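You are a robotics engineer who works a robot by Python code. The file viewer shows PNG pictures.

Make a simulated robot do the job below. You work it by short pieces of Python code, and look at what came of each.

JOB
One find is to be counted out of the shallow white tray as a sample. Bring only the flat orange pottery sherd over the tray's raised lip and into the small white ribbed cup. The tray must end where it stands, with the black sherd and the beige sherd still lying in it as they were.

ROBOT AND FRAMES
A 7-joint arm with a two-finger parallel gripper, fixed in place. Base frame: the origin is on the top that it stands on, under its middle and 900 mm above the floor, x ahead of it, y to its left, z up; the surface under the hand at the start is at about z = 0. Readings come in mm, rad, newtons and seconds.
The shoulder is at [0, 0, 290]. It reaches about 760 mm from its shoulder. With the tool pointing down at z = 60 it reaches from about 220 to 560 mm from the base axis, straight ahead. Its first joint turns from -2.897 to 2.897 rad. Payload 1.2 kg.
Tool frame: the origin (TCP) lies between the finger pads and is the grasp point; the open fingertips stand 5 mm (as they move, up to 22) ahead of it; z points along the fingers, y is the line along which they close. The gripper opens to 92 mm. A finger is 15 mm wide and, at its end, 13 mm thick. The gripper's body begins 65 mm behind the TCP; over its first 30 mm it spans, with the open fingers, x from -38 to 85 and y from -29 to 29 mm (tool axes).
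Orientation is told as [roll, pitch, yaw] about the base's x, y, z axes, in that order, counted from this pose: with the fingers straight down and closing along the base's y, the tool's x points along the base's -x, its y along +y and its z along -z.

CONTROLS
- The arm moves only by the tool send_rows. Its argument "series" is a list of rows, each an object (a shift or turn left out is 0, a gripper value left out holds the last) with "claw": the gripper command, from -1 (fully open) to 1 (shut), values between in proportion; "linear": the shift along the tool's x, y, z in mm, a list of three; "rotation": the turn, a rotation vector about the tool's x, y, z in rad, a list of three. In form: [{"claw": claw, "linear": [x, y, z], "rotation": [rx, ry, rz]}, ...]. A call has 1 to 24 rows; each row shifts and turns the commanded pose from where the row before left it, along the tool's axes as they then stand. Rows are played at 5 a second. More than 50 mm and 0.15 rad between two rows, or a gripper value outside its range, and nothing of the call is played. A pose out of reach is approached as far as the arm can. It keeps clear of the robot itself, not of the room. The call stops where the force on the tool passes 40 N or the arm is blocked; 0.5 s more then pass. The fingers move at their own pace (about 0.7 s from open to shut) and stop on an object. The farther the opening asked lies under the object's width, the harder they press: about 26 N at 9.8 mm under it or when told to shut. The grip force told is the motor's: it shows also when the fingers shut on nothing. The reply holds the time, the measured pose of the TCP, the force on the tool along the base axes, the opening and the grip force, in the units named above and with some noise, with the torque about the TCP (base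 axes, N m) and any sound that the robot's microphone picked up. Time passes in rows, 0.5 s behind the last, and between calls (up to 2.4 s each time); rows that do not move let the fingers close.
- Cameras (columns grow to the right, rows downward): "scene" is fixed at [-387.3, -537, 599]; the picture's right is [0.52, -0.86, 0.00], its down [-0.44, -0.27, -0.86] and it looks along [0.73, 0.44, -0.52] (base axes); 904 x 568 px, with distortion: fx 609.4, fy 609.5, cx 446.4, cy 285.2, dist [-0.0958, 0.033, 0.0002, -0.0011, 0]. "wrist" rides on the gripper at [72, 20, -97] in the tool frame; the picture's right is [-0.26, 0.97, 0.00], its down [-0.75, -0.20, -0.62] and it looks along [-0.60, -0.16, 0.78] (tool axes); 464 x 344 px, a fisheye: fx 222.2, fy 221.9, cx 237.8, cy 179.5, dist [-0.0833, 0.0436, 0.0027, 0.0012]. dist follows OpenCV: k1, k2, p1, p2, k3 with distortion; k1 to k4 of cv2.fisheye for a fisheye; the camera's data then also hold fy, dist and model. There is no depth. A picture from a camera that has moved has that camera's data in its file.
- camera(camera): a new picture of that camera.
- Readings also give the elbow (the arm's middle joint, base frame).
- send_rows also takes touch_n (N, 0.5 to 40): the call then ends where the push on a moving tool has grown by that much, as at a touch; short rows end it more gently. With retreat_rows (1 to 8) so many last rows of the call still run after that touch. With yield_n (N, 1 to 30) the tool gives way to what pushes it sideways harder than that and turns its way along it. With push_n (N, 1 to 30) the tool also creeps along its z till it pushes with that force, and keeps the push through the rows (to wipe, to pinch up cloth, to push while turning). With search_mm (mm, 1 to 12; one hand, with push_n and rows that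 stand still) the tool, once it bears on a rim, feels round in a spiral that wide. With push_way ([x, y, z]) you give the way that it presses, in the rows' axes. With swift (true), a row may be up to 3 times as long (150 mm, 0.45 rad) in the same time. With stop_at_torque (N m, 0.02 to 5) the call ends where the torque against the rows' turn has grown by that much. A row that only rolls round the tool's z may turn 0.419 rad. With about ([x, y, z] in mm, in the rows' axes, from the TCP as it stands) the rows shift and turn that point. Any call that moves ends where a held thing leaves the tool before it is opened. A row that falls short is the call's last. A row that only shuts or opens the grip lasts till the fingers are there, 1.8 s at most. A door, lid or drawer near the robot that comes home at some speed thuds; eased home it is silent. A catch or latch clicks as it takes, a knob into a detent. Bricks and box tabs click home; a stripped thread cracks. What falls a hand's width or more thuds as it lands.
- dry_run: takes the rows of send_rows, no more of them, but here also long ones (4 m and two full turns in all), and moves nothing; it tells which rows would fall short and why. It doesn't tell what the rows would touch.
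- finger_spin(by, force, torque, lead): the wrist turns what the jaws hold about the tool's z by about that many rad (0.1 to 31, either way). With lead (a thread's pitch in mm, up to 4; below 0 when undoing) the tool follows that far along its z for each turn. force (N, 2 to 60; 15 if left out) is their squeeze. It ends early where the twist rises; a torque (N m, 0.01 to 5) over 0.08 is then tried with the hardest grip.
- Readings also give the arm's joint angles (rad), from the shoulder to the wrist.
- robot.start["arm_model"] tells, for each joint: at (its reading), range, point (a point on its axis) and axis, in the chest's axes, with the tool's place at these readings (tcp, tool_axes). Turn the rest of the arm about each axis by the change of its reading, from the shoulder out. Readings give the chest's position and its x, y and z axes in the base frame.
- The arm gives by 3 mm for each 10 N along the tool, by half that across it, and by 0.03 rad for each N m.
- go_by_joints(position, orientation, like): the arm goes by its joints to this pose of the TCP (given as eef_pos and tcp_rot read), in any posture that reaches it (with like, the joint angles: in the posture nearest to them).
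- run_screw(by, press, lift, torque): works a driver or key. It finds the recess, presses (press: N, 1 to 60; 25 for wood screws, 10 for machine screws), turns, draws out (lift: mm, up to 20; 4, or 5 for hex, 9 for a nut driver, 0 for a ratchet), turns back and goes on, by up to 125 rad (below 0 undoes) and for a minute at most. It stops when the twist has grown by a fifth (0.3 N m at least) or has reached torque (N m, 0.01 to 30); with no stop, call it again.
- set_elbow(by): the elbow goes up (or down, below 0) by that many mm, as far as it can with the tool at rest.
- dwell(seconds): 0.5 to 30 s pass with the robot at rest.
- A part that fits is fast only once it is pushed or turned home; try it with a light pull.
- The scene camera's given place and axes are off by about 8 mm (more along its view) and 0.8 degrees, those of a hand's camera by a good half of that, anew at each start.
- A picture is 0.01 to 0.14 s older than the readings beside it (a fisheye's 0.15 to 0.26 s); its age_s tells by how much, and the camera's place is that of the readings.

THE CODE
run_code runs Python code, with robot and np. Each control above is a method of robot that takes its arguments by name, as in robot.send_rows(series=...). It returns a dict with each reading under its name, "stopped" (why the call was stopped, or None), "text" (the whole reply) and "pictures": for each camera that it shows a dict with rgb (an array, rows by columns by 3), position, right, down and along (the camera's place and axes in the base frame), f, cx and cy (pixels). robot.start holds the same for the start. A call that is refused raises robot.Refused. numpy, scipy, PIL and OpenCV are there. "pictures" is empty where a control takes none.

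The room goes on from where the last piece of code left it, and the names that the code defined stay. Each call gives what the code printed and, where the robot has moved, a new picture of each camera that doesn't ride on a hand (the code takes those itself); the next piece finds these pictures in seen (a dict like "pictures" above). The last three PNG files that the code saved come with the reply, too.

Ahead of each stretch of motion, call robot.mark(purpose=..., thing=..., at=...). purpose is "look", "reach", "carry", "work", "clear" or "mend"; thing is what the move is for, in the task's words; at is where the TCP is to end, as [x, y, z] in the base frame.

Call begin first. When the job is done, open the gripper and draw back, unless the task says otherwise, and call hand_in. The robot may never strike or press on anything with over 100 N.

Request:
begin()

```text
The code runs in /workdir/runs/start0.
t: 0.0
eef_pos: [311.5, -241.4, 297.5]
tcp_rot: [0.0, 0.001, 0.001]
contact_force: [-0.3, -0.1, -0.2]
torque: [0.0, 0.0, 0.02]
opening: 92.1
grip_force: 0.1
joint angles: [0.581, 0.356, -0.126, 1.543, -0.136, 1.243, -0.571]
elbow: [106.0, -74.2, 552.7]
chest position: [-0.6, -0.3, 289.8]
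chest axes: [[1.0, 0.0, 0.0], [0.0, 1.0, 0.0], [0.0, 0.0, 1.0]]
at 0 s; pictures: scene
```

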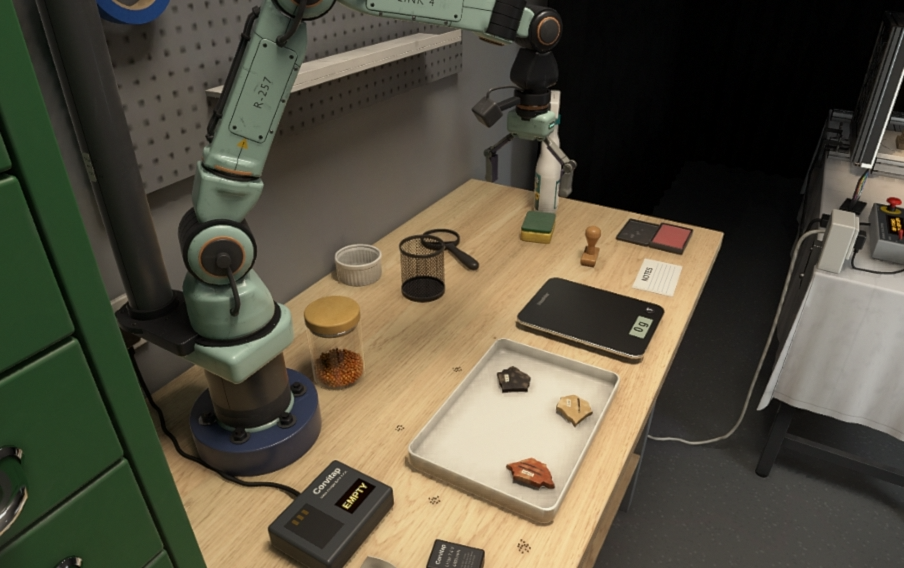

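```python
import cv2, json
from PIL import Image
print({k:v for k,v in robot.start.items() if k not in ('pictures',)})
s=robot.camera(camera='scene'); w=robot.camera(camera='wrist')
print(s['text']); print(w['text'])
S0=s['pictures']['scene']; W0=w['pictures']['wrist']
for p in (S0,W0): print({k:v for k,v in p.items() if k!='rgb'})
def crop(p,box,sc,name):
    im=Image.fromarray(p['rgb']).crop(box); im=im.resize((int(im.width*sc),int(im.height*sc)),Image.BICUBIC); im.save(name)
crop(S0,(390,320,640,540),4,'a.png')
crop(S0,(290,210,490,400),5,'b.png')
crop(W0,(0,0,464,344),2.5,'c.png')
```

```text
{'stopped': None, 'text': 't: 0.0\neef_pos: [311.5, -241.4, 297.5]\ntcp_rot: [0.0, 0.001, 0.001]\ncontact_force: [-0.3, -0.1, -0.2]\ntorque: [0.0, 0.0, 0.02]\nopening: 92.1\ngrip_force: 0.1\njoint angles: [0.581, 0.356, -0.126, 1.543, -0.136, 1.243, -0.571]\nelbow: [106.0, -74.2, 552.7]\nchest position: [-0.6, -0.3, 289.8]\nchest axes: [[1.0, 0.0, 0.0], [0.0, 1.0, 0.0], [0.0, 0.0, 1.0]]', 't': 0.0, 'eef_pos': [311.5, -241.4, 297.5], 'tcp_rot': [0.0, 0.001, 0.001], 'contact_force': [-0.3, -0.1, -0.2], 'torque': [0.0, 0.0, 0.02], 'opening': 92.1, 'grip_force': 0.1, 'joint angles': [0.581, 0.356, -0.126, 1.543, -0.136, 1.243, -0.571], 'elbow': [106.0, -74.2, 552.7], 'chest position': [-0.6, -0.3, 289.8], 'chest axes': [[1.0, 0.0, 0.0], [0.0, 1.0, 0.0], [0.0, 0.0, 1.0]], 'arm_model': {'at': [0.58119, 0.35535, -0.12636, 1.54339, -0.13648, 1.2425, -0.57055], 'range': [[-2.86234, 2.86234], [-1.46608, 2.05949], [-2.56563, 2.56563], [0.03491, 2.56563], [-1.46608, 1.46608], [-2.00713, 2.00713], [-3.00197, 3.00197]], 'point': [[0.0, 0.0, -100.0], [0.0, 0.0, 0.0], [25.3, -16.6, 81.6], [105.6, -73.9, 261.6], [268.3, -213.2, 221.0], [311.3, -240.9, 203.6], [311.3, -240.9, 133.6]], 'axis': [[0.0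, 0.0, -1.0], [0.549, 0.8358, 0.0], [0.2908, -0.191, 0.9375], [0.6435, 0.7642, -0.0439], [-0.2713, 0.1741, -0.9466], [0.5401, 0.8416, 0.0], [0.0, 0.0, -1.0]], 'slides': [False, False, False, False, False, False, False], 'tcp': [311.4, -240.9, 7.6], 'tool_axes': [[-1.0, -0.0001, 0.0], [-0.0001, 1.0, 0.0], [0.0, 0.0, -1.0]]}}
taken
taken
{'position': array([-387.3, -537. ,  599. ]), 'right': array([ 0.5178, -0.8555,  0.    ]), 'down': array([-0.4434, -0.2684, -0.8552]), 'along': array([ 0.7316,  0.4429, -0.5183]), 'f': 609.4, 'cx': 446.4, 'cy': 285.2, 'fy': 609.5, 'dist': array([-0.0958,  0.033 ,  0.0002, -0.0011,  0.    ]), 'model': 'radial', 'age_s': 0.097}
{'position': array([ 239.5, -221.2,  395.1]), 'right': array([ 0.2622,  0.965 , -0.0016]), 'down': array([ 0.7539, -0.2039,  0.6244]), 'along': array([ 0.6023, -0.165 , -0.7811]), 'f': 222.2, 'cx': 237.8, 'cy': 179.5, 'fy': 221.9, 'dist': array([-0.0833,  0.0436,  0.0027,  0.0012]), 'model': 'fisheye', 'age_s': 0.228}
at 0 s; pictures: a.png, b.png, c.png
```

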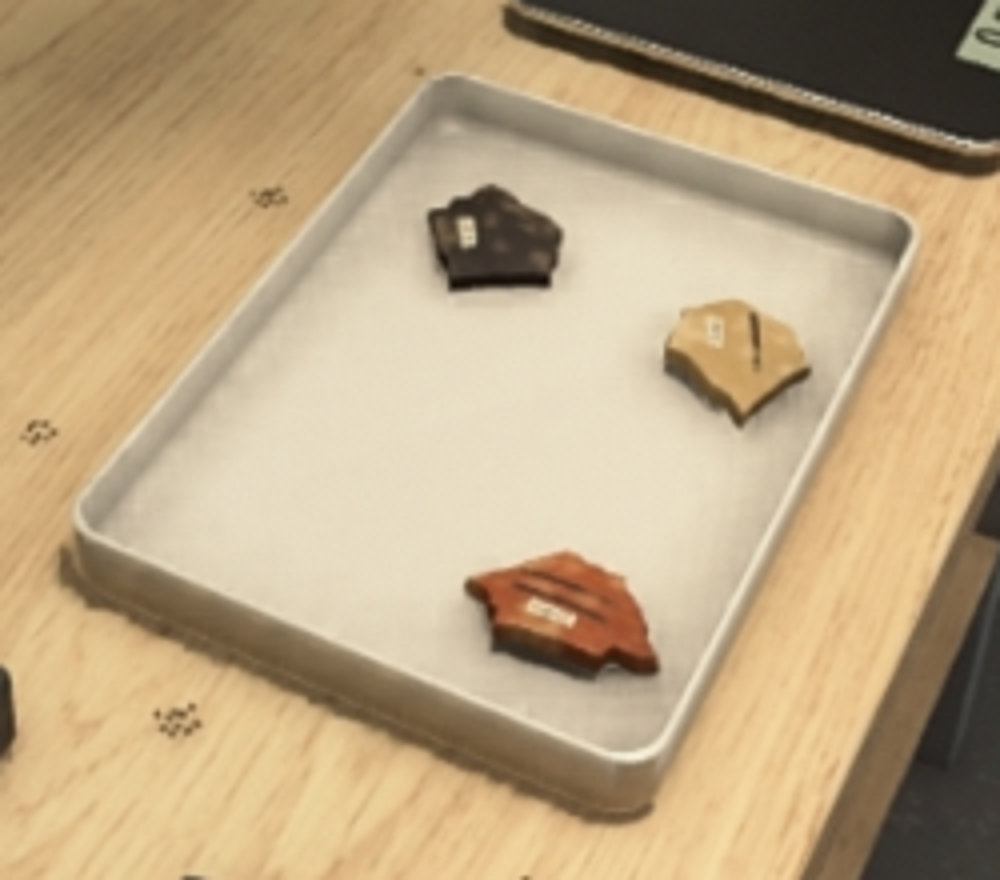

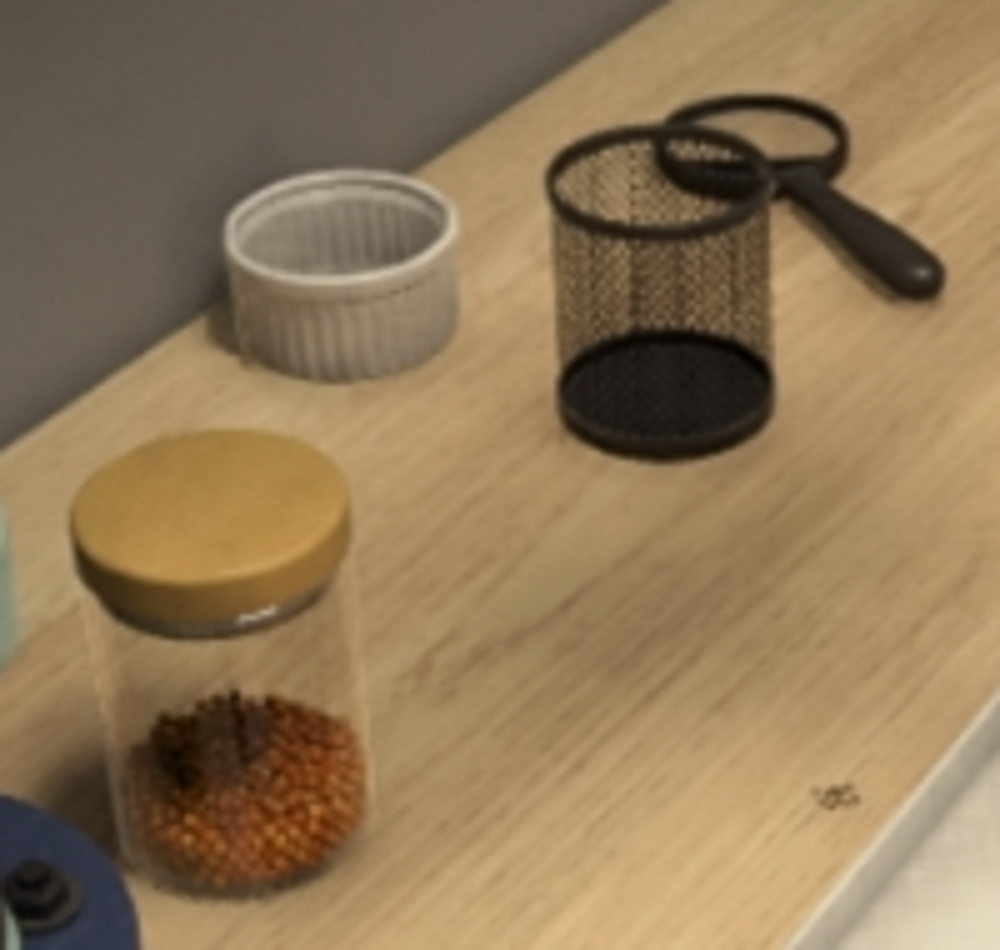

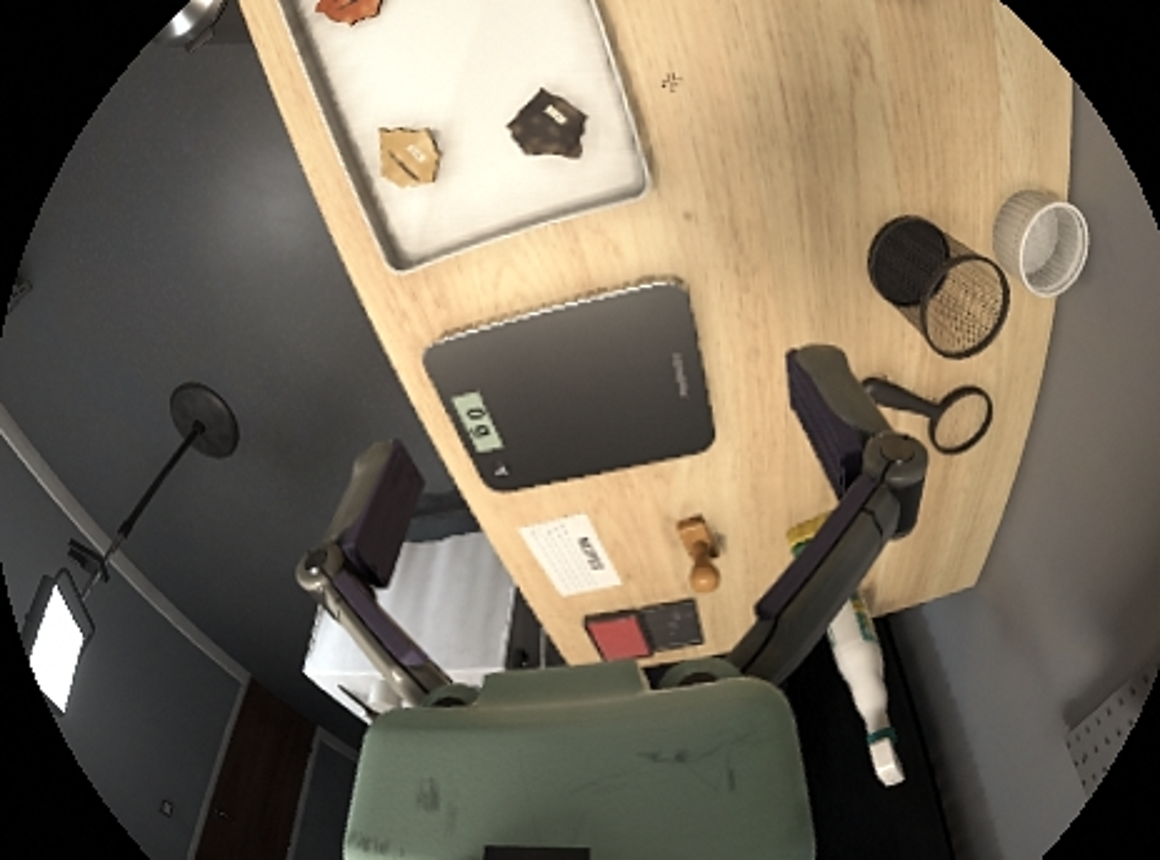

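```python
from scipy.spatial.transform import Rotation as Rot
def K(p): return np.array([[p['f'],0,p['cx']],[0,p['fy'],p['cy']],[0,0,1.]])
def Rc(p): return np.array([p['right'],p['down'],p['along']]).T
def ray(p,uv):
    a=np.array(uv,float).reshape(1,1,2)
    if p['model']=='fisheye': n=cv2.fisheye.undistortPoints(a,K(p),np.array(p['dist']))[0,0]
    else: n=cv2.undistortPoints(a,K(p),np.array(p['dist']))[0,0]
    d=Rc(p)@np.array([n[0],n[1],1]); return d/np.linalg.norm(d)
def onz(p,uv,z):
    d=ray(p,uv); o=np.array(p['position']); return o+d*(z-o[2])/d[2]
def proj(p,X):
    X=np.atleast_2d(np.array(X,float)); c=(X-p['position'])@Rc(p)
    if p['model']=='fisheye':
        r=np.hypot(c[:,0],c[:,1]); th=np.arctan2(r,c[:,2]); k=p['dist']
        td=th*(1+k[0]*th**2+k[1]*th**4+k[2]*th**6+k[3]*th**8)
        return np.c_[p['cx']+p['f']*td*c[:,0]/r, p['cy']+p['fy']*td*c[:,1]/r]
    return cv2.projectPoints(c.reshape(-1,1,3),np.zeros(3),np.zeros(3),K(p),np.array(p['dist']))[0][:,0]
def tri(obs):
    A=np.zeros((3,3));b=np.zeros(3)
    for p,uv in obs:
        d=ray(p,uv);M=np.eye(3)-np.outer(d,d);A+=M;b+=M@p['position']
    X=np.linalg.solve(A,b)
    return X,[round(float(np.linalg.norm(np.cross(X-p['position'],ray(p,uv)))),1) for p,uv in obs]
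np.set_printoptions(precision=2,suppress=True)
a=lambda x,y:(390+x/4-.5,320+y/4-.5); b=lambda x,y:(290+x/5-.5,210+y/5-.5); c=lambda x,y:(x/2.5-.5,y/2.5-.5)
for n,u,v in [('blacklabel',a(467,232),c(556,114)),('beigelabel',a(714,332),c(417,153)),('specks',a(268,196),c(671,81)),('knot',a(419,71),c(688,216)),('cuprim',b(341,227),c(1054,248)),('penrim',b(660,181),c(964,305)),('traycorner',a(444,75),c(647,195)),('traycorner2',a(912,220),c(398,271))]:
    print(n,*tri([(S0,u),(W0,v)]), onz(S0,u,0),onz(W0,v,0))
for q in [(467,584),(567,550),(622,578),(657,660),(612,650),(594,660),(495,622),(490,595)]:
    print(q,onz(S0,a(*q),9))
for q in [(75,520),(444,75),(912,220),(645,760)]:
    print(q,onz(S0,a(*q),22))
for q in [(225,230),(458,222),(341,170),(341,288)]:
    print(q,onz(S0,b(*q),42))
print(onz(S0,b(345,380),0))
```

```text
blacklabel [ 251.63 -252.44   19.64] [0.6, 0.6] [ 273.66 -243.34    0.  ] [ 251.95 -253.49    0.  ]
beigelabel [ 245.95 -351.13   20.32] [1.2, 1.2] [ 269.17 -345.47    0.  ] [ 245.69 -357.06    0.  ]
specks [ 246.76 -171.46    6.15] [0.2, 0.2] [ 253.29 -167.51    0.  ] [ 246.94 -170.81    0.  ]
knot [ 349.44 -183.18    5.67] [0.0, 0.0] [ 356.5  -179.82    0.  ] [ 351.02 -182.59    0.  ]
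cuprim [398.93 135.44  46.77] [1.3, 1.3] [466.67 194.61   0.  ] [420.1  181.19   0.  ]
penrim [411.01  -4.3   98.58] [2.1, 2.1] [569.33 103.96   0.  ] [468.11  64.53   0.  ]
traycorner [ 321.17 -208.53   30.95] [0.7, 0.7] [ 359.36 -190.03    0.  ] [ 328.48 -208.12    0.  ]
traycorner2 [ 324.05 -394.43   32.45] [2.6, 2.6] [ 367.8  -387.95    0.  ] [ 329.87 -407.24    0.  ]
(467, 584) [ 108.88 -325.09    9.  ]
(567, 550) [ 138.11 -346.31    9.  ]
(622, 578) [ 136.19 -366.34    9.  ]
(657, 660) [ 111.11 -388.98    9.  ]
(612, 650) [ 107.71 -375.46    9.  ]
(594, 660) [ 101.31 -372.3     9.  ]
(495, 622) [  99.42 -339.55    9.  ]
(490, 595) [ 108.5  -333.35    9.  ]
(75, 520) [  57.61 -211.07   22.  ]
(444, 75) [ 331.93 -202.77   22.  ]
(912, 220) [ 340.07 -393.43   22.  ]
(645, 760) [  64.42 -403.69   22.  ]
(225, 230) [381.79 180.22  42.  ]
(458, 222) [433.36 107.05  42.  ]
(341, 170) [444.57 173.18  42.  ]
(341, 288) [369.11 113.53  42.  ]
[370.9  117.01   0.  ]
at 0 s; pictures: none, as the robot has not moved
```

```python
def topview(p,x0,x1,y0,y1,z,sc,name=None,grid=10):
    # picture: up = +x, left = +y
    xs=np.arange(x1,x0,-1/sc); ys=np.arange(y1,y0,-1/sc)
    Y,X=np.meshgrid(ys,xs); P=np.c_[X.ravel(),Y.ravel(),np.full(X.size,z)]
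    uv=proj(p,P).reshape(X.shape+(2,)).astype(np.float32)
    im=cv2.remap(np.ascontiguousarray(p['rgb']),uv[...,0],uv[...,1],cv2.INTER_CUBIC)
    if grid:
        ov=im.copy()
        for x in np.arange(np.ceil(x0/grid)*grid,x1,grid):
            r=int((x1-x)*sc); cv2.line(ov,(0,r),(im.shape[1],r),(0,120,255),1)
        for y in np.arange(np.ceil(y0/grid)*grid,y1,grid):
            q=int((y1-y)*sc); cv2.line(ov,(q,0),(q,im.shape[0]),(0,120,255),1)
        im=cv2.addWeighted(im,.7,ov,.3,0)
        for x in np.arange(np.ceil(x0/grid)*grid,x1,grid): cv2.putText(im,str(int(x)),(2,int((x1-x)*sc)-2),0,.4,(0,0,255),1)
        for y in np.arange(np.ceil(y0/grid)*grid,y1,grid): cv2.putText(im,str(int(y)),(int((y1-y)*sc)+2,12),0,.4,(0,0,255),1)
    if name: Image.fromarray(im).save(name)
    return im
def avgpic(cam,n=6):
    ps=[robot.camera(camera=cam)['pictures'][cam] for _ in range(n)]
    p=dict(ps[-1]); p['rgb']=np.mean([q['rgb'].astype(float) for q in ps],0).round().astype(np.uint8)
    for k in ('position','right','down','along'): p[k]=np.mean([q[k] for q in ps],0)
    return p
topview(S0,50,170,-420,-300,10,8,'a.png')
R0=np.diag([-1.,1,-1])
def Rof(rpy): return Rot.from_euler('xyz',rpy).as_matrix()@R0
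def rows_from(poses,p0,Ra):
    rows=[];p=np.array(p0,float);R=Ra
    for q,Q,cl in poses:
        r={'linear':(R.T@(q-p)).tolist(),'rotation':Rot.from_matrix(R.T@Q).as_rotvec().tolist()}
        if cl is not None: r['claw']=float(cl)
        rows.append(r);p=q;R=Q
    return rows
def ease(n):
    t=np.arange(1,n+1)/n; return 0.5*(1-np.cos(np.pi*t))*0.7+0.3*t
def line(st,pos,rpy,n,claw=None):
    p0=np.array(st['eef_pos']);Ra=Rof(st['tcp_rot']);Rb=Rof(rpy);rv=Rot.from_matrix(Ra.T@Rb).as_rotvec()
    poses=[(p0+(np.array(pos)-p0)*s,Ra@Rot.from_rotvec(rv*s).as_matrix(),claw) for s in ease(n)]
    return rows_from(poses,p0,Ra)
st=robot.start
rows=line(st,[117,-352,130],[0,0,-np.pi/2],15)
print(robot.dry_run(series=rows)['text'])
crop(S0,(180,0,620,240),2.5,'b.png')
```

```text
every row is in reach
at 0 s; pictures: scene, a.png, b.png
```

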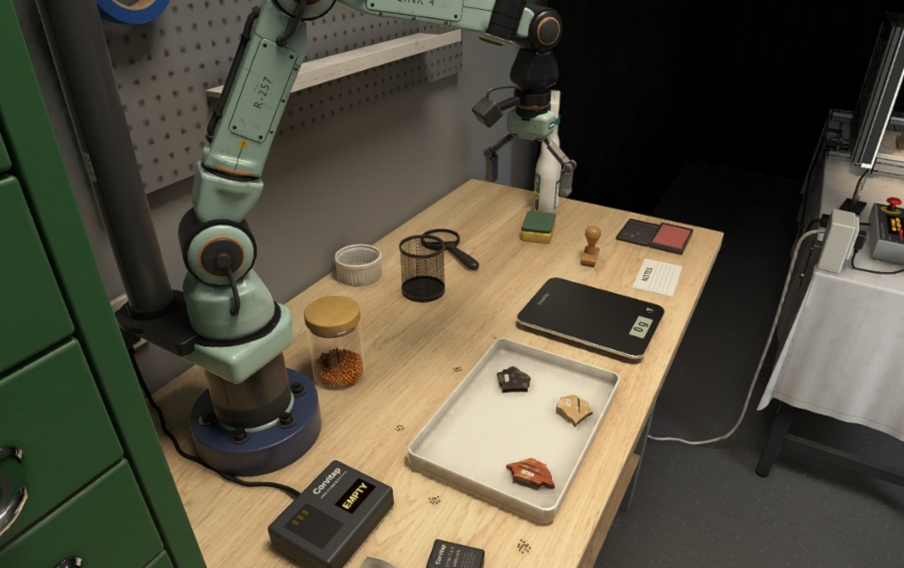

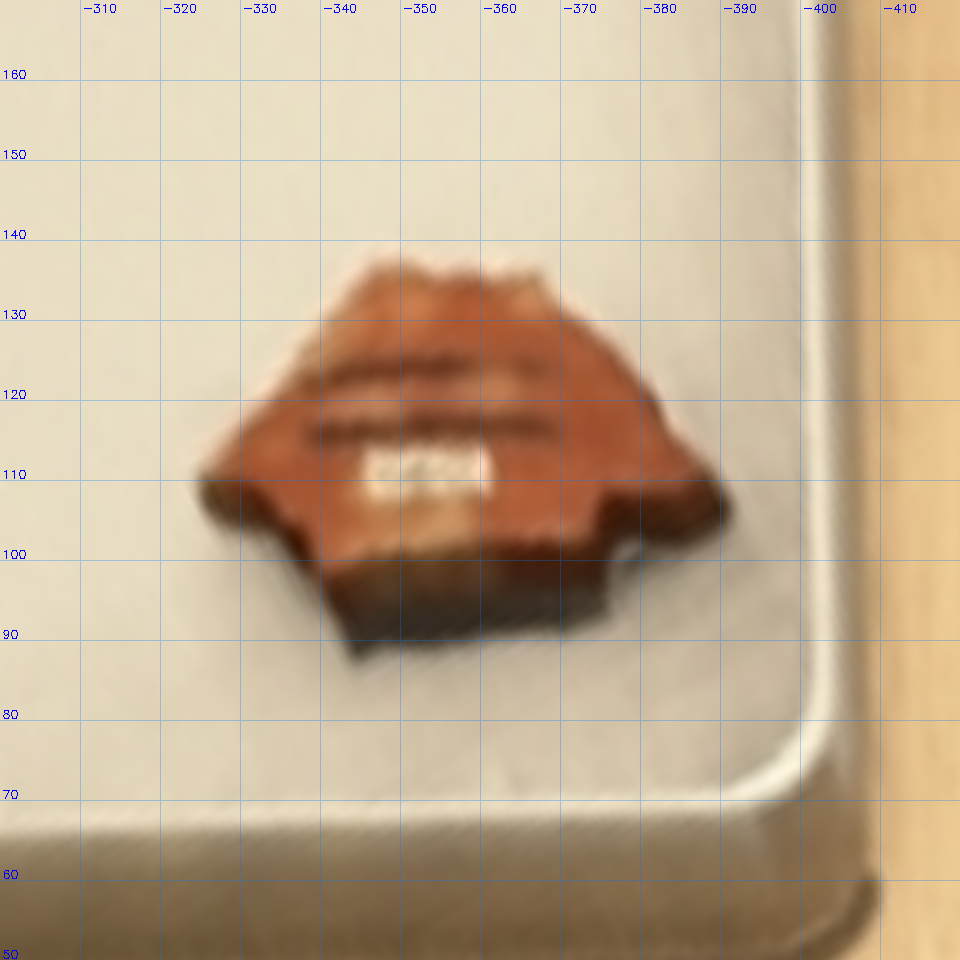

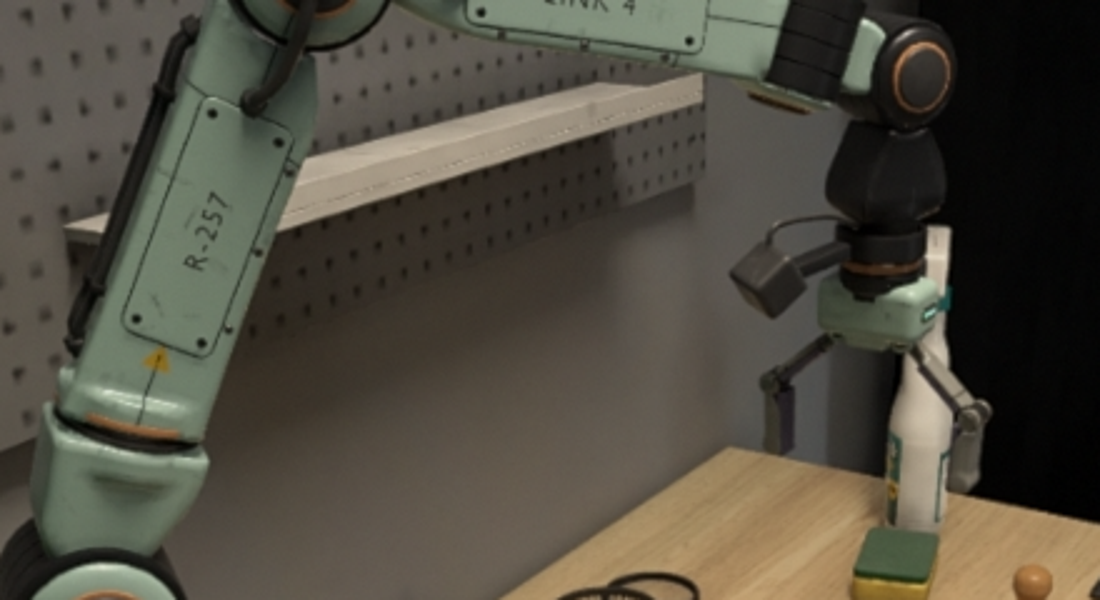

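```python
S0=avgpic('scene'); W0=avgpic('wrist')
cl=lambda o:1-2*o/92
robot.mark(purpose='reach',thing='orange pottery sherd',at=[113,-356,24])
rows=line(st,[113,-356,115],[0,0,-np.pi/2],16,claw=cl(56))
st=robot.send_rows(series=rows); print(st['text'])
S1=avgpic('scene'); W1=avgpic('wrist'); st1=st
print({k:v for k,v in W1.items() if k!='rgb'})
crop(W1,(0,0,464,344),2.5,'a.png')
crop(S1,(420,270,660,540),4,'b.png')
topview(W1,50,170,-420,-300,10,8,'c.png')
```

```text
t: 3.8
eef_pos: [112.1, -355.8, 115.2]
tcp_rot: [-0.002, 0.003, -1.57]
contact_force: [-0.1, -0.5, 0.4]
torque: [-0.04, 0.01, 0.0]
opening: 56.0
grip_force: 0.1
joint angles: [1.124, 0.616, -0.204, 1.904, -0.147, 0.632, 0.365]
elbow: [76.7, -175.2, 512.2]
joints allow a turn about the tool's z of: [2.793, -3.665]
chest position: [-0.6, -0.3, 289.8]
chest axes: [[1.0, 0.0, 0.0], [0.0, 1.0, 0.0], [0.0, 0.0, 1.0]]
{'position': array([ 132.8, -282.7,  212.1]), 'right': array([ 0.97, -0.26, -0.  ]), 'down': array([-0.2 , -0.76,  0.62]), 'along': array([-0.16, -0.6 , -0.78]), 'f': 222.2, 'cx': 237.8, 'cy': 179.5, 'fy': 221.9, 'dist': array([-0.08,  0.04,  0.  ,  0.  ]), 'model': 'fisheye', 'age_s': 0.231}
at 4 s; pictures: scene, a.png, b.png, c.png
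```

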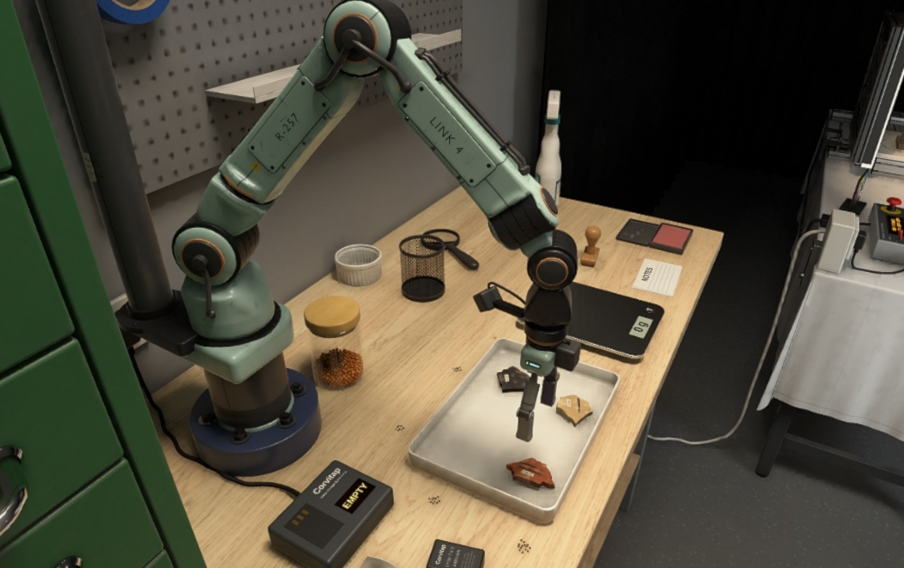

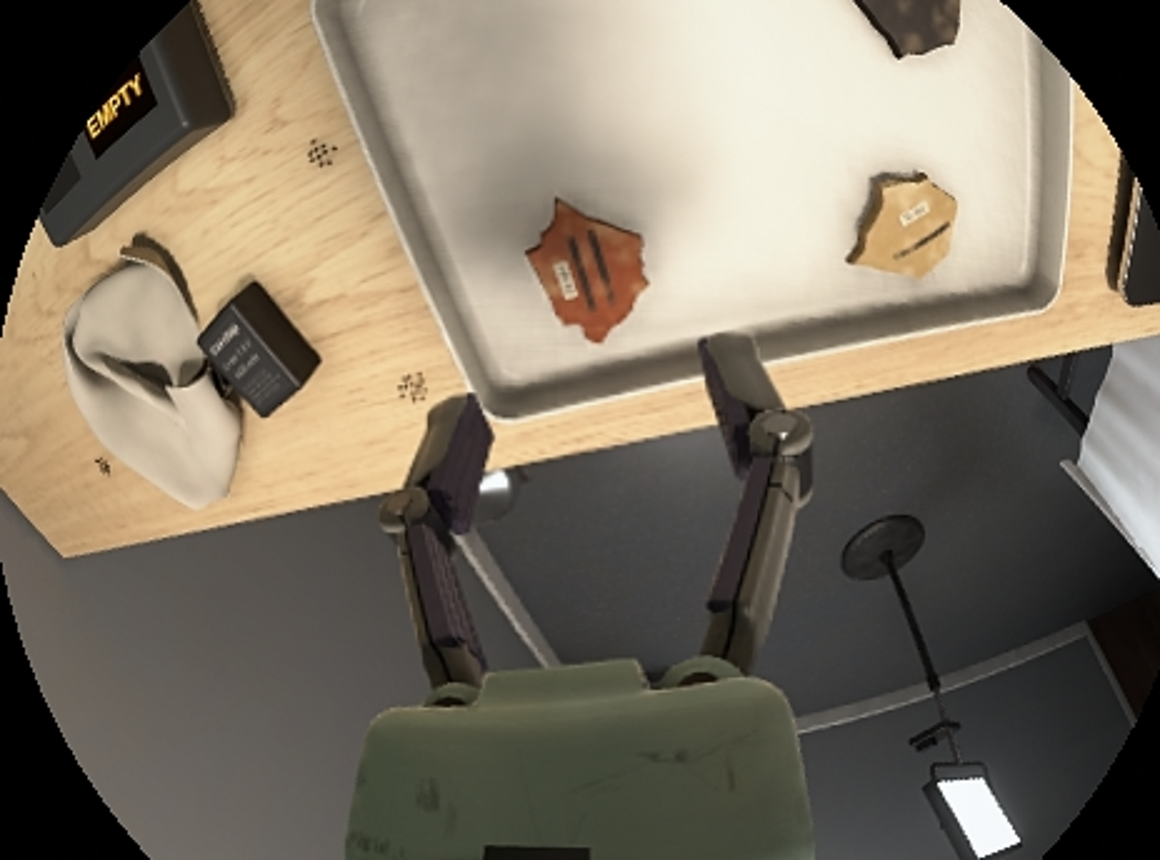

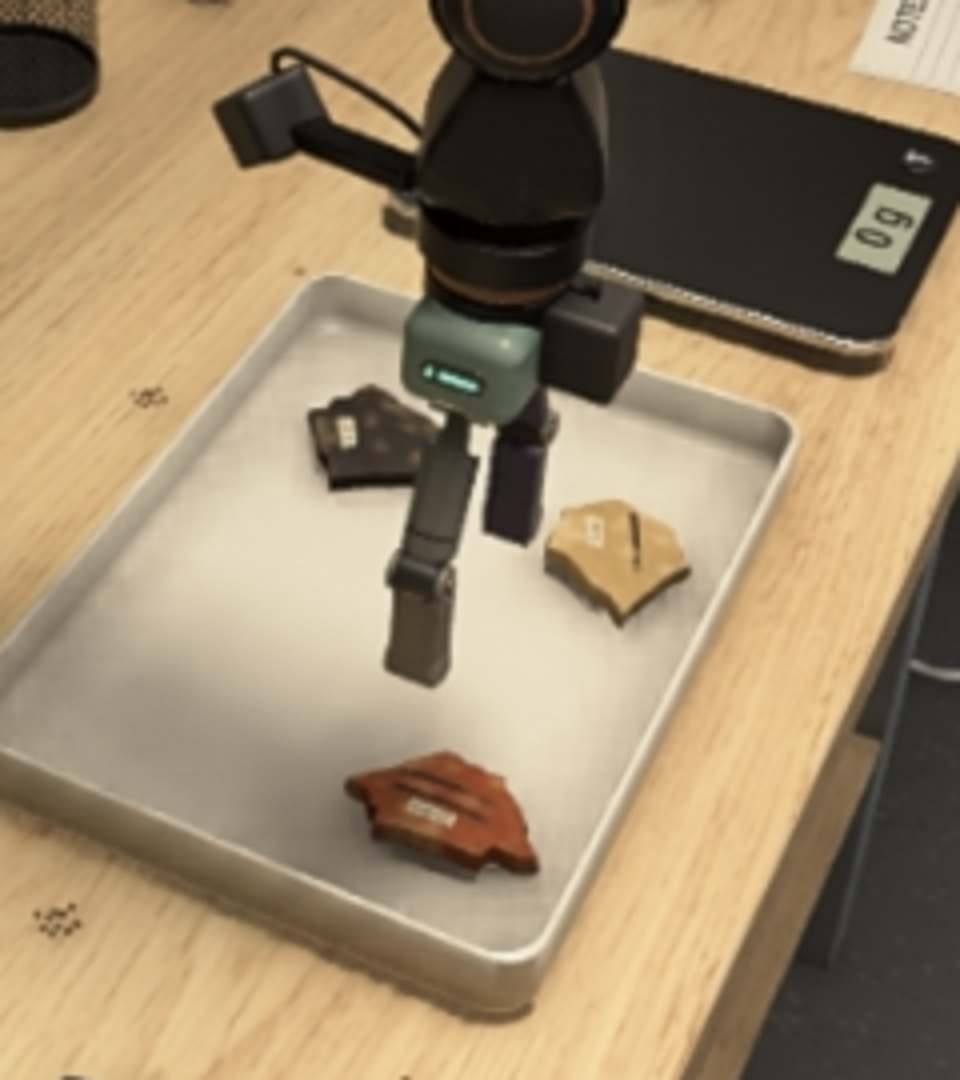

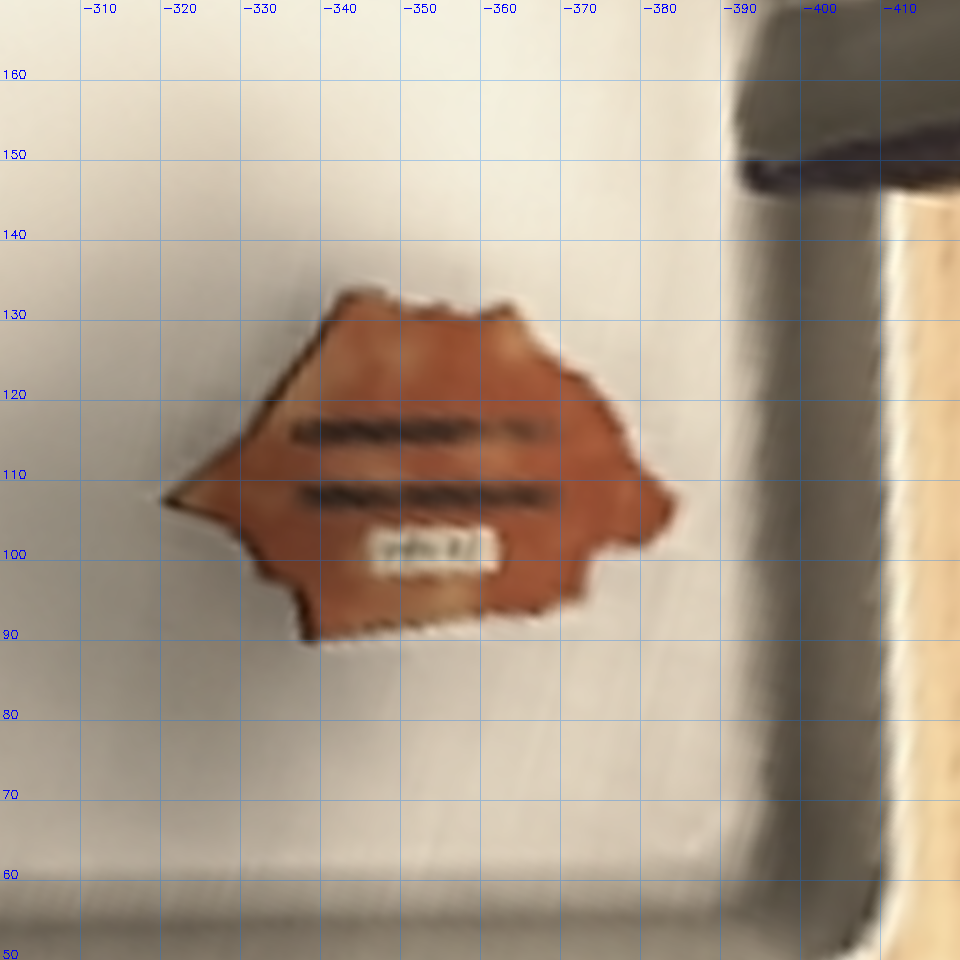

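```python
def zoom(p,box,sc,name=None,g=1.0,step=10):
    im=Image.fromarray((255*(p['rgb']/255.)**g).astype(np.uint8)).crop(box); im=np.array(im.resize((int(im.width*sc),int(im.height*sc)),Image.BICUBIC))
    if name: Image.fromarray(im).save(name)
    return im
zoom(W1,(140,60,340,230),6,'a.png',.7)
zoom(S1,(495,370,600,500),9,'b.png',.7)
zoom(W0,(110,120,380,250),5,'c.png',.7)
```

```text
at 4 s; pictures: a.png, b.png, c.png
```

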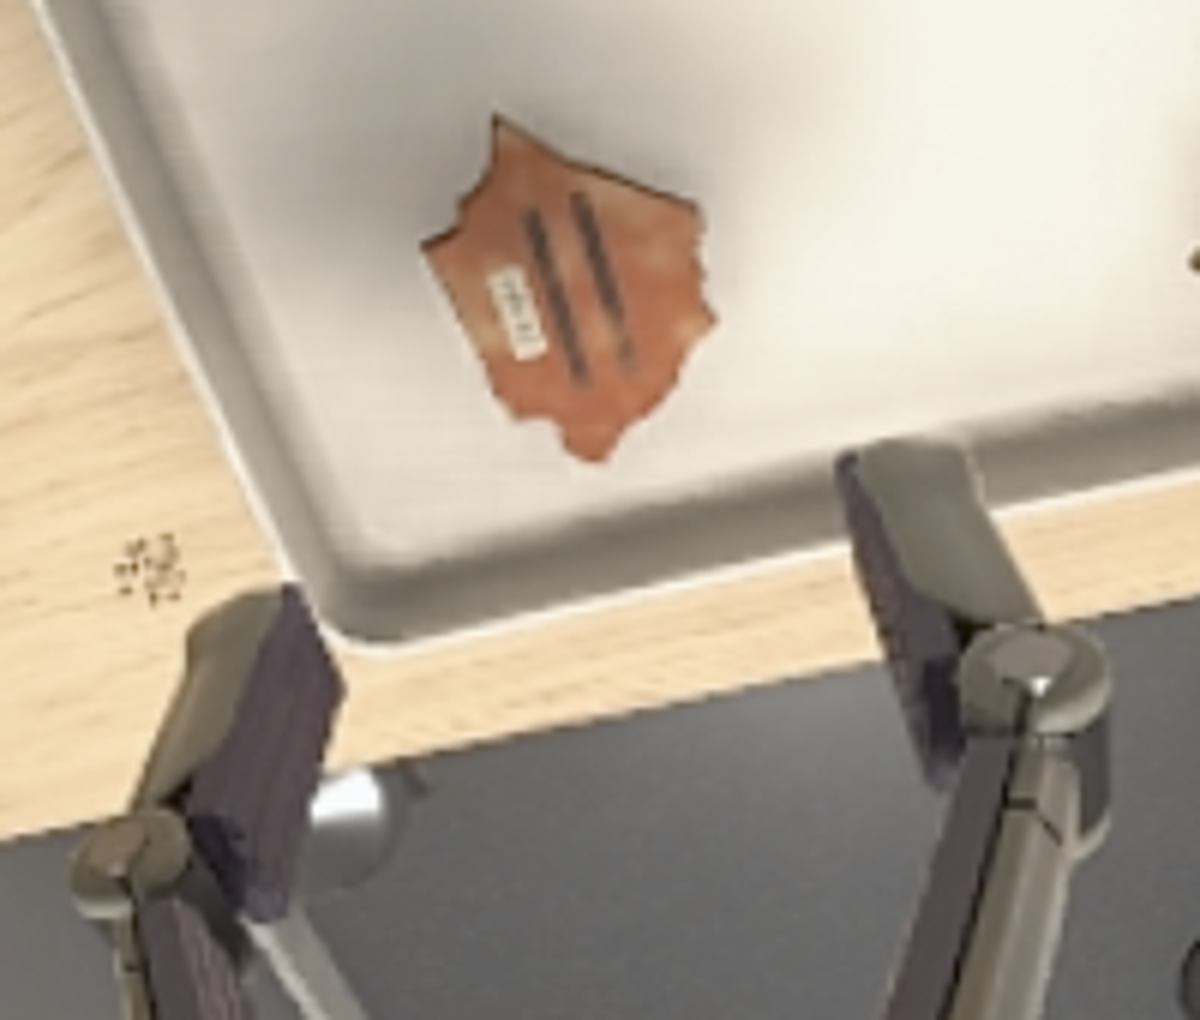

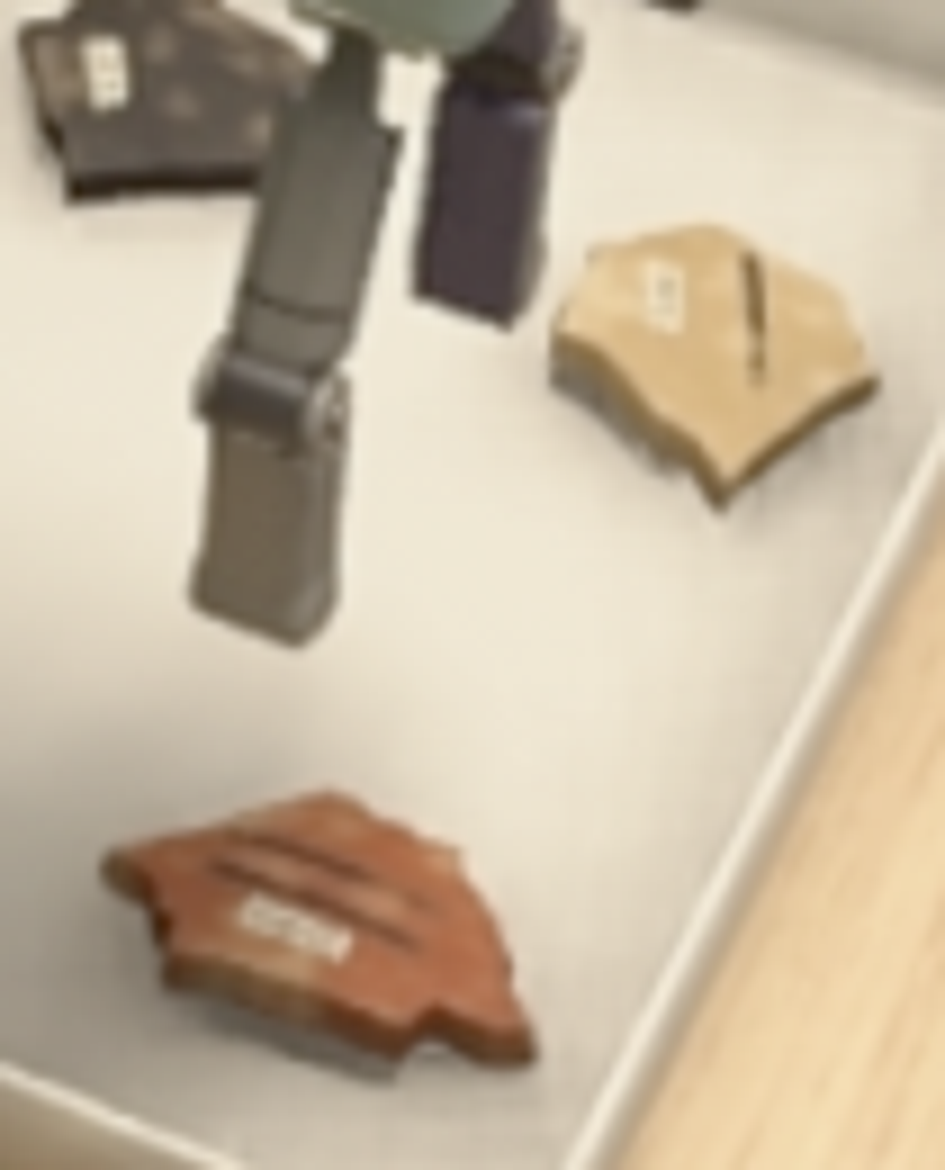

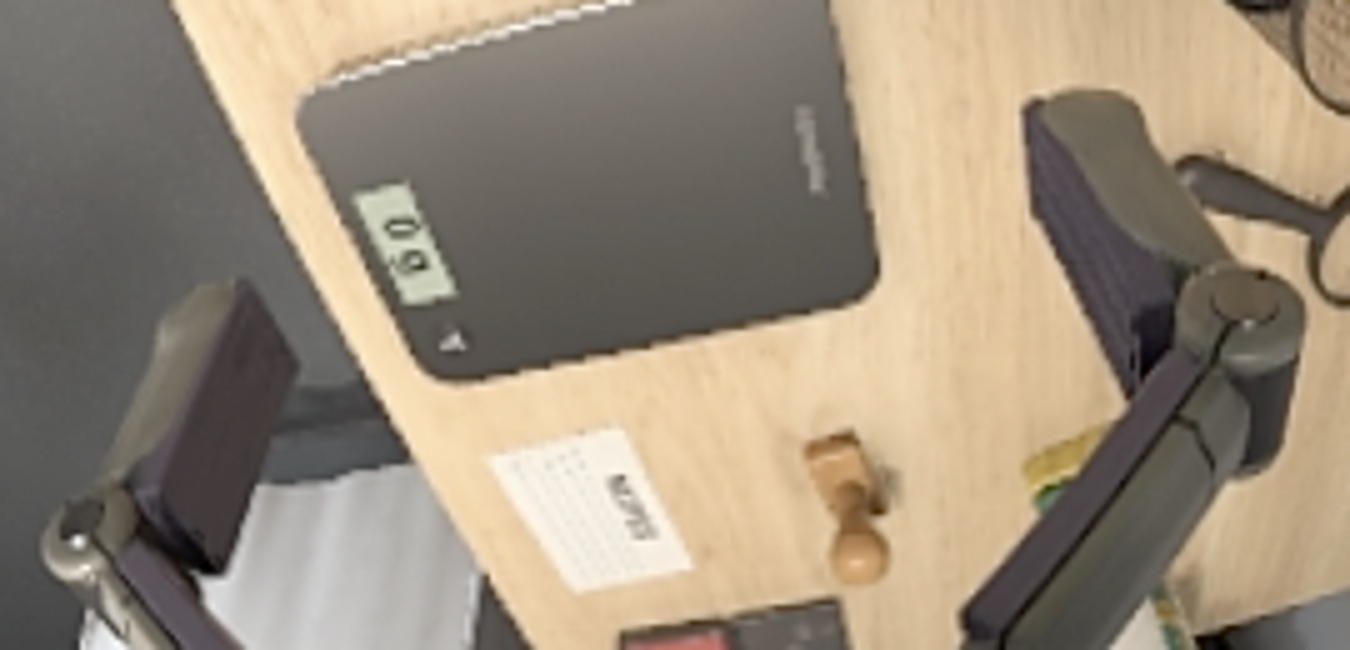

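```python
from scipy.optimize import least_squares
Z=lambda x0,y0,sc:(lambda x,y:(x0+x/sc-.5,y0+y/sc-.5))
wa=Z(140,60,6); sb=Z(495,370,9); wc=Z(110,120,5); s4=Z(420,270,4); s25=Z(180,0,2.5)
Rm=np.array([[-0.26,0.97,0],[-.75,-.2,-.62],[-.6,-.16,.78]]).T
# nominal mount, from the start reading
Rt=Rof(robot.start['tcp_rot']); print(Rt.T@Rc(W0), Rt.T@(W0['position']-np.array(robot.start['eef_pos'])))
Rt1=Rof(st1['tcp_rot']); print(Rt1.T@Rc(W1), Rt1.T@(W1['position']-np.array(st1['eef_pos'])))
U,_,V=np.linalg.svd(Rt.T@Rc(W0)+Rt1.T@Rc(W1)); Rm=U@V
tm=(Rt.T@(W0['position']-np.array(robot.start['eef_pos']))+Rt1.T@(W1['position']-np.array(st1['eef_pos'])))/2
def toolpose(W):
    R=Rc(W)@Rm.T; return W['position']-R@tm,R
def corr(p,d):
    q=dict(p);R=Rc(p);q['position']=p['position']+R@d[:3];R2=R@Rot.from_rotvec(d[3:]).as_matrix()
    q['right'],q['down'],q['along']=R2.T; return q
P={'S':S1,'W0':W0,'W1':W1}
pts={
'blacklabel':{'S':sb(105,72),'W0':c(556,114)},
'beigelabel':{'S':sb(663,296),'W0':c(417,153),'W1':c(914,213)},
'T_specks1':{'S':a(268,196),'W0':c(671,81)},
'T_knot':{'S':a(419,71),'W0':c(688,216)},
'T_specks2':{'S':a(178,719),'W1':c(321,153)},
'T_specks3':{'S':(523.3,545.8),'W1':wa(150,570)},
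'olabel':{'S':sb(296,927),'W1':wa(516,313)},
'otip':{'S':sb(108,858),'W1':wa(498,122)},
'oc1':{'S':sb(172,955),'W1':wa(424,248)},
'oc2':{'S':sb(456,850),'W1':wa(717,320)},
'oc3':{'S':sb(328,792),'W1':wa(700,212)},
'oc4':{'S':sb(402,1032),'W1':wa(516,417)},
'otip2':{'S':sb(528,1030),'W1':wa(602,462)},
'beigetip':{'S':sb(726,484),'W1':c(848,262),'W0':c(379,129)},
'd1':{'S':s4(897,275),'W0':wc(353,194)},'d2':{'S':s4(838,260),'W0':wc(408,183)},'d3':{'S':s4(876,182),'W0':wc(456,296)},'d4':{'S':s4(932,196),'W0':wc(403,305)},
'T_n1':{'S':(672,295.5),'W0':wc(487,458)},'T_n2':{'S':(632,287.5),'W0':wc(620,428)},'T_n3':{'S':(644.5,258.5),'W0':wc(692,568)},'T_n4':{'S':(682.5,266),'W0':wc(577,592)},
'cuprim':{'S':b(341,227),'W0':c(1054,248)},'penrim':{'S':b(660,181),'W0':c(964,305)},
}
# finger corners: (camera, pose picture, sx, sy, half opening, uv)
fing=[('W1','W1',1,-1,28,wa(298,585)),('W1','W1',-1,-1,28,wa(346,688)),('W1','W1',1,1,28,wa(836,459)),
('W0','W0',1,-1,46,wc(245,280)),('W0','W0',-1,-1,46,wc(301,367)),('W0','W0',1,1,46,wc(1024,106)),('W0','W0',-1,1,46,wc(1030,210)),
('S','W1',1,1,28,sb(415,293)),('S','W1',-1,1,28,sb(510,327)),('S','W0',1,1,46,s25(782,455))]
def bundle():
    names=list(pts); X0=np.array([tri([(P[k],u) for k,u in pts[n].items()])[0] for n in names])
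    hs=sorted({f[4] for f in fing})
    def un(x): return {k:corr(p,x[:6] if k=='S' else x[6:12]) for k,p in P.items()},dict(zip(hs,x[13:13+len(hs)])),x[13+len(hs):].reshape(-1,3)
    def res(x):
        C,tip,X=un(x);r=[]
        for n,Xi in zip(names,X):
            for k,u in pts[n].items(): r+=list((proj(C[k],Xi)[0]-u)/.6)
            if n.startswith('T_'): r.append(Xi[2]/1.)
        for k,pk,sx,sy,h,u in fing:
            t,R=toolpose(P[pk]); r+=list((proj(C[k],t+R@np.array([sx*x[12],sy*h,tip[h]]))[0]-u)/.8)
        r+=list(x[:3]/8)+list(x[3:6]/.012)+list(x[6:9]/4)+list(x[9:12]/.007)+[(x[12]-7.5)/.5,(tip[46]-5)/1]
        return np.array(r)
    x0=np.r_[np.zeros(12),7.5,[15]*len(hs),X0.ravel()]
    o=least_squares(res,x0,loss='soft_l1',x_scale='jac'); C,tip,X=un(o.x)
    print('rms',np.sqrt(np.mean(o.fun**2)),'max',abs(o.fun).max(),o.x[:3],o.x[3:6]*57.3,o.x[6:9],o.x[9:12]*57.3,o.x[12],tip)
    for n,Xi in zip(names,X): print(n,Xi)
    return o.x,C
xb,C=bundle()
```

```text
[[-0.26 -0.75 -0.6 ]
 [ 0.96 -0.2  -0.17]
 [ 0.   -0.63  0.78]] [ 72.08  20.27 -97.53]
[[-0.26 -0.75 -0.6 ]
 [ 0.96 -0.21 -0.16]
 [-0.   -0.62  0.78]] [ 73.37  20.56 -96.72]
rms 0.43061119996364944 max 1.4509747539940085 [-0.01  3.21  3.03] [0.07 0.14 0.91] [0.74 1.78 1.61] [ 0.03 -0.01  0.04] 7.219568073547041 {28: np.float64(17.396740988828423), 46: np.float64(4.620438482215389)}
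blacklabel [ 253.78 -252.03   14.02]
beigelabel [ 247.37 -351.99   14.64]
T_specks1 [ 249.55 -170.18    0.48]
T_knot [ 353.19 -182.53   -0.2 ]
T_specks2 [  21.32 -269.86   -0.02]
T_specks3 [  15.36 -389.7    -0.13]
olabel [ 102.   -354.48   15.35]
otip [ 107.31 -324.38    7.69]
oc1 [  91.08 -340.63   12.81]
oc2 [ 132.03 -366.33    8.33]
oc3 [ 133.61 -346.94    8.41]
oc4 [  95.84 -373.64   11.48]
otip2 [ 107.02 -387.38    8.3 ]
beigetip [ 217.56 -373.34    8.78]
d1 [ 448.49 -403.6    15.38]
d2 [ 451.1  -379.11   12.79]
d3 [ 509.08 -378.49   17.14]
d4 [ 505.97 -402.77   19.74]
T_n1 [ 628.44 -410.77    0.12]
T_n2 [ 622.7  -337.09   -0.26]
T_n3 [ 746.32 -328.3     0.03]
T_n4 [ 753.88 -403.01   -0.27]
cuprim [400.44 132.06  48.73]
penrim [414.83  -4.6   96.34]
at 4 s; pictures: none, as the robot has not moved
```

```python
def ontoolx(k,uv,x):
    t,R=toolpose(P[k]); o=R.T@(C[k]['position']-t); d=R.T@ray(C[k],uv); return o+d*(x-o[0])/d[0]
for q,x in [((965,445),6),((985,510),6),((1040,615),6),((1025,662),9.5),((1110,675),8),((960,680),8),((190,632),6),((135,805),6),((120,850),9.5),((70,875),8),((1085,790),7),((1035,1015),7),((965,740),7)]:
    print(q,ontoolx('W1',wa(*q),x))
zoom(S1,(328,236,390,292),16,'a.png',1)
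zoom(W0,(390,68,445,126),16,'b.png',1)
topview(C['S'],340,460,72,192,48.7,8,'c.png')
```

```text
(965, 445) [ 6.   41.21 16.9 ]
(985, 510) [ 6.   39.99  4.4 ]
(1040, 615) [  6.    40.35 -12.63]
(1025, 662) [  9.5   36.64 -22.36]
(1110, 675) [  8.    42.78 -24.07]
(960, 680) [  8.    31.81 -20.97]
(190, 632) [  6.   -41.34  15.95]
(135, 805) [  6.   -39.81 -12.02]
(120, 850) [  9.5  -36.41 -22.26]
(70, 875) [  8.   -42.54 -22.41]
(1085, 790) [  7.    37.81 -34.02]
(1035, 1015) [  7.    30.04 -51.35]
(965, 740) [  7.    30.87 -26.45]
at 4 s; pictures: a.png, b.png, c.png
```

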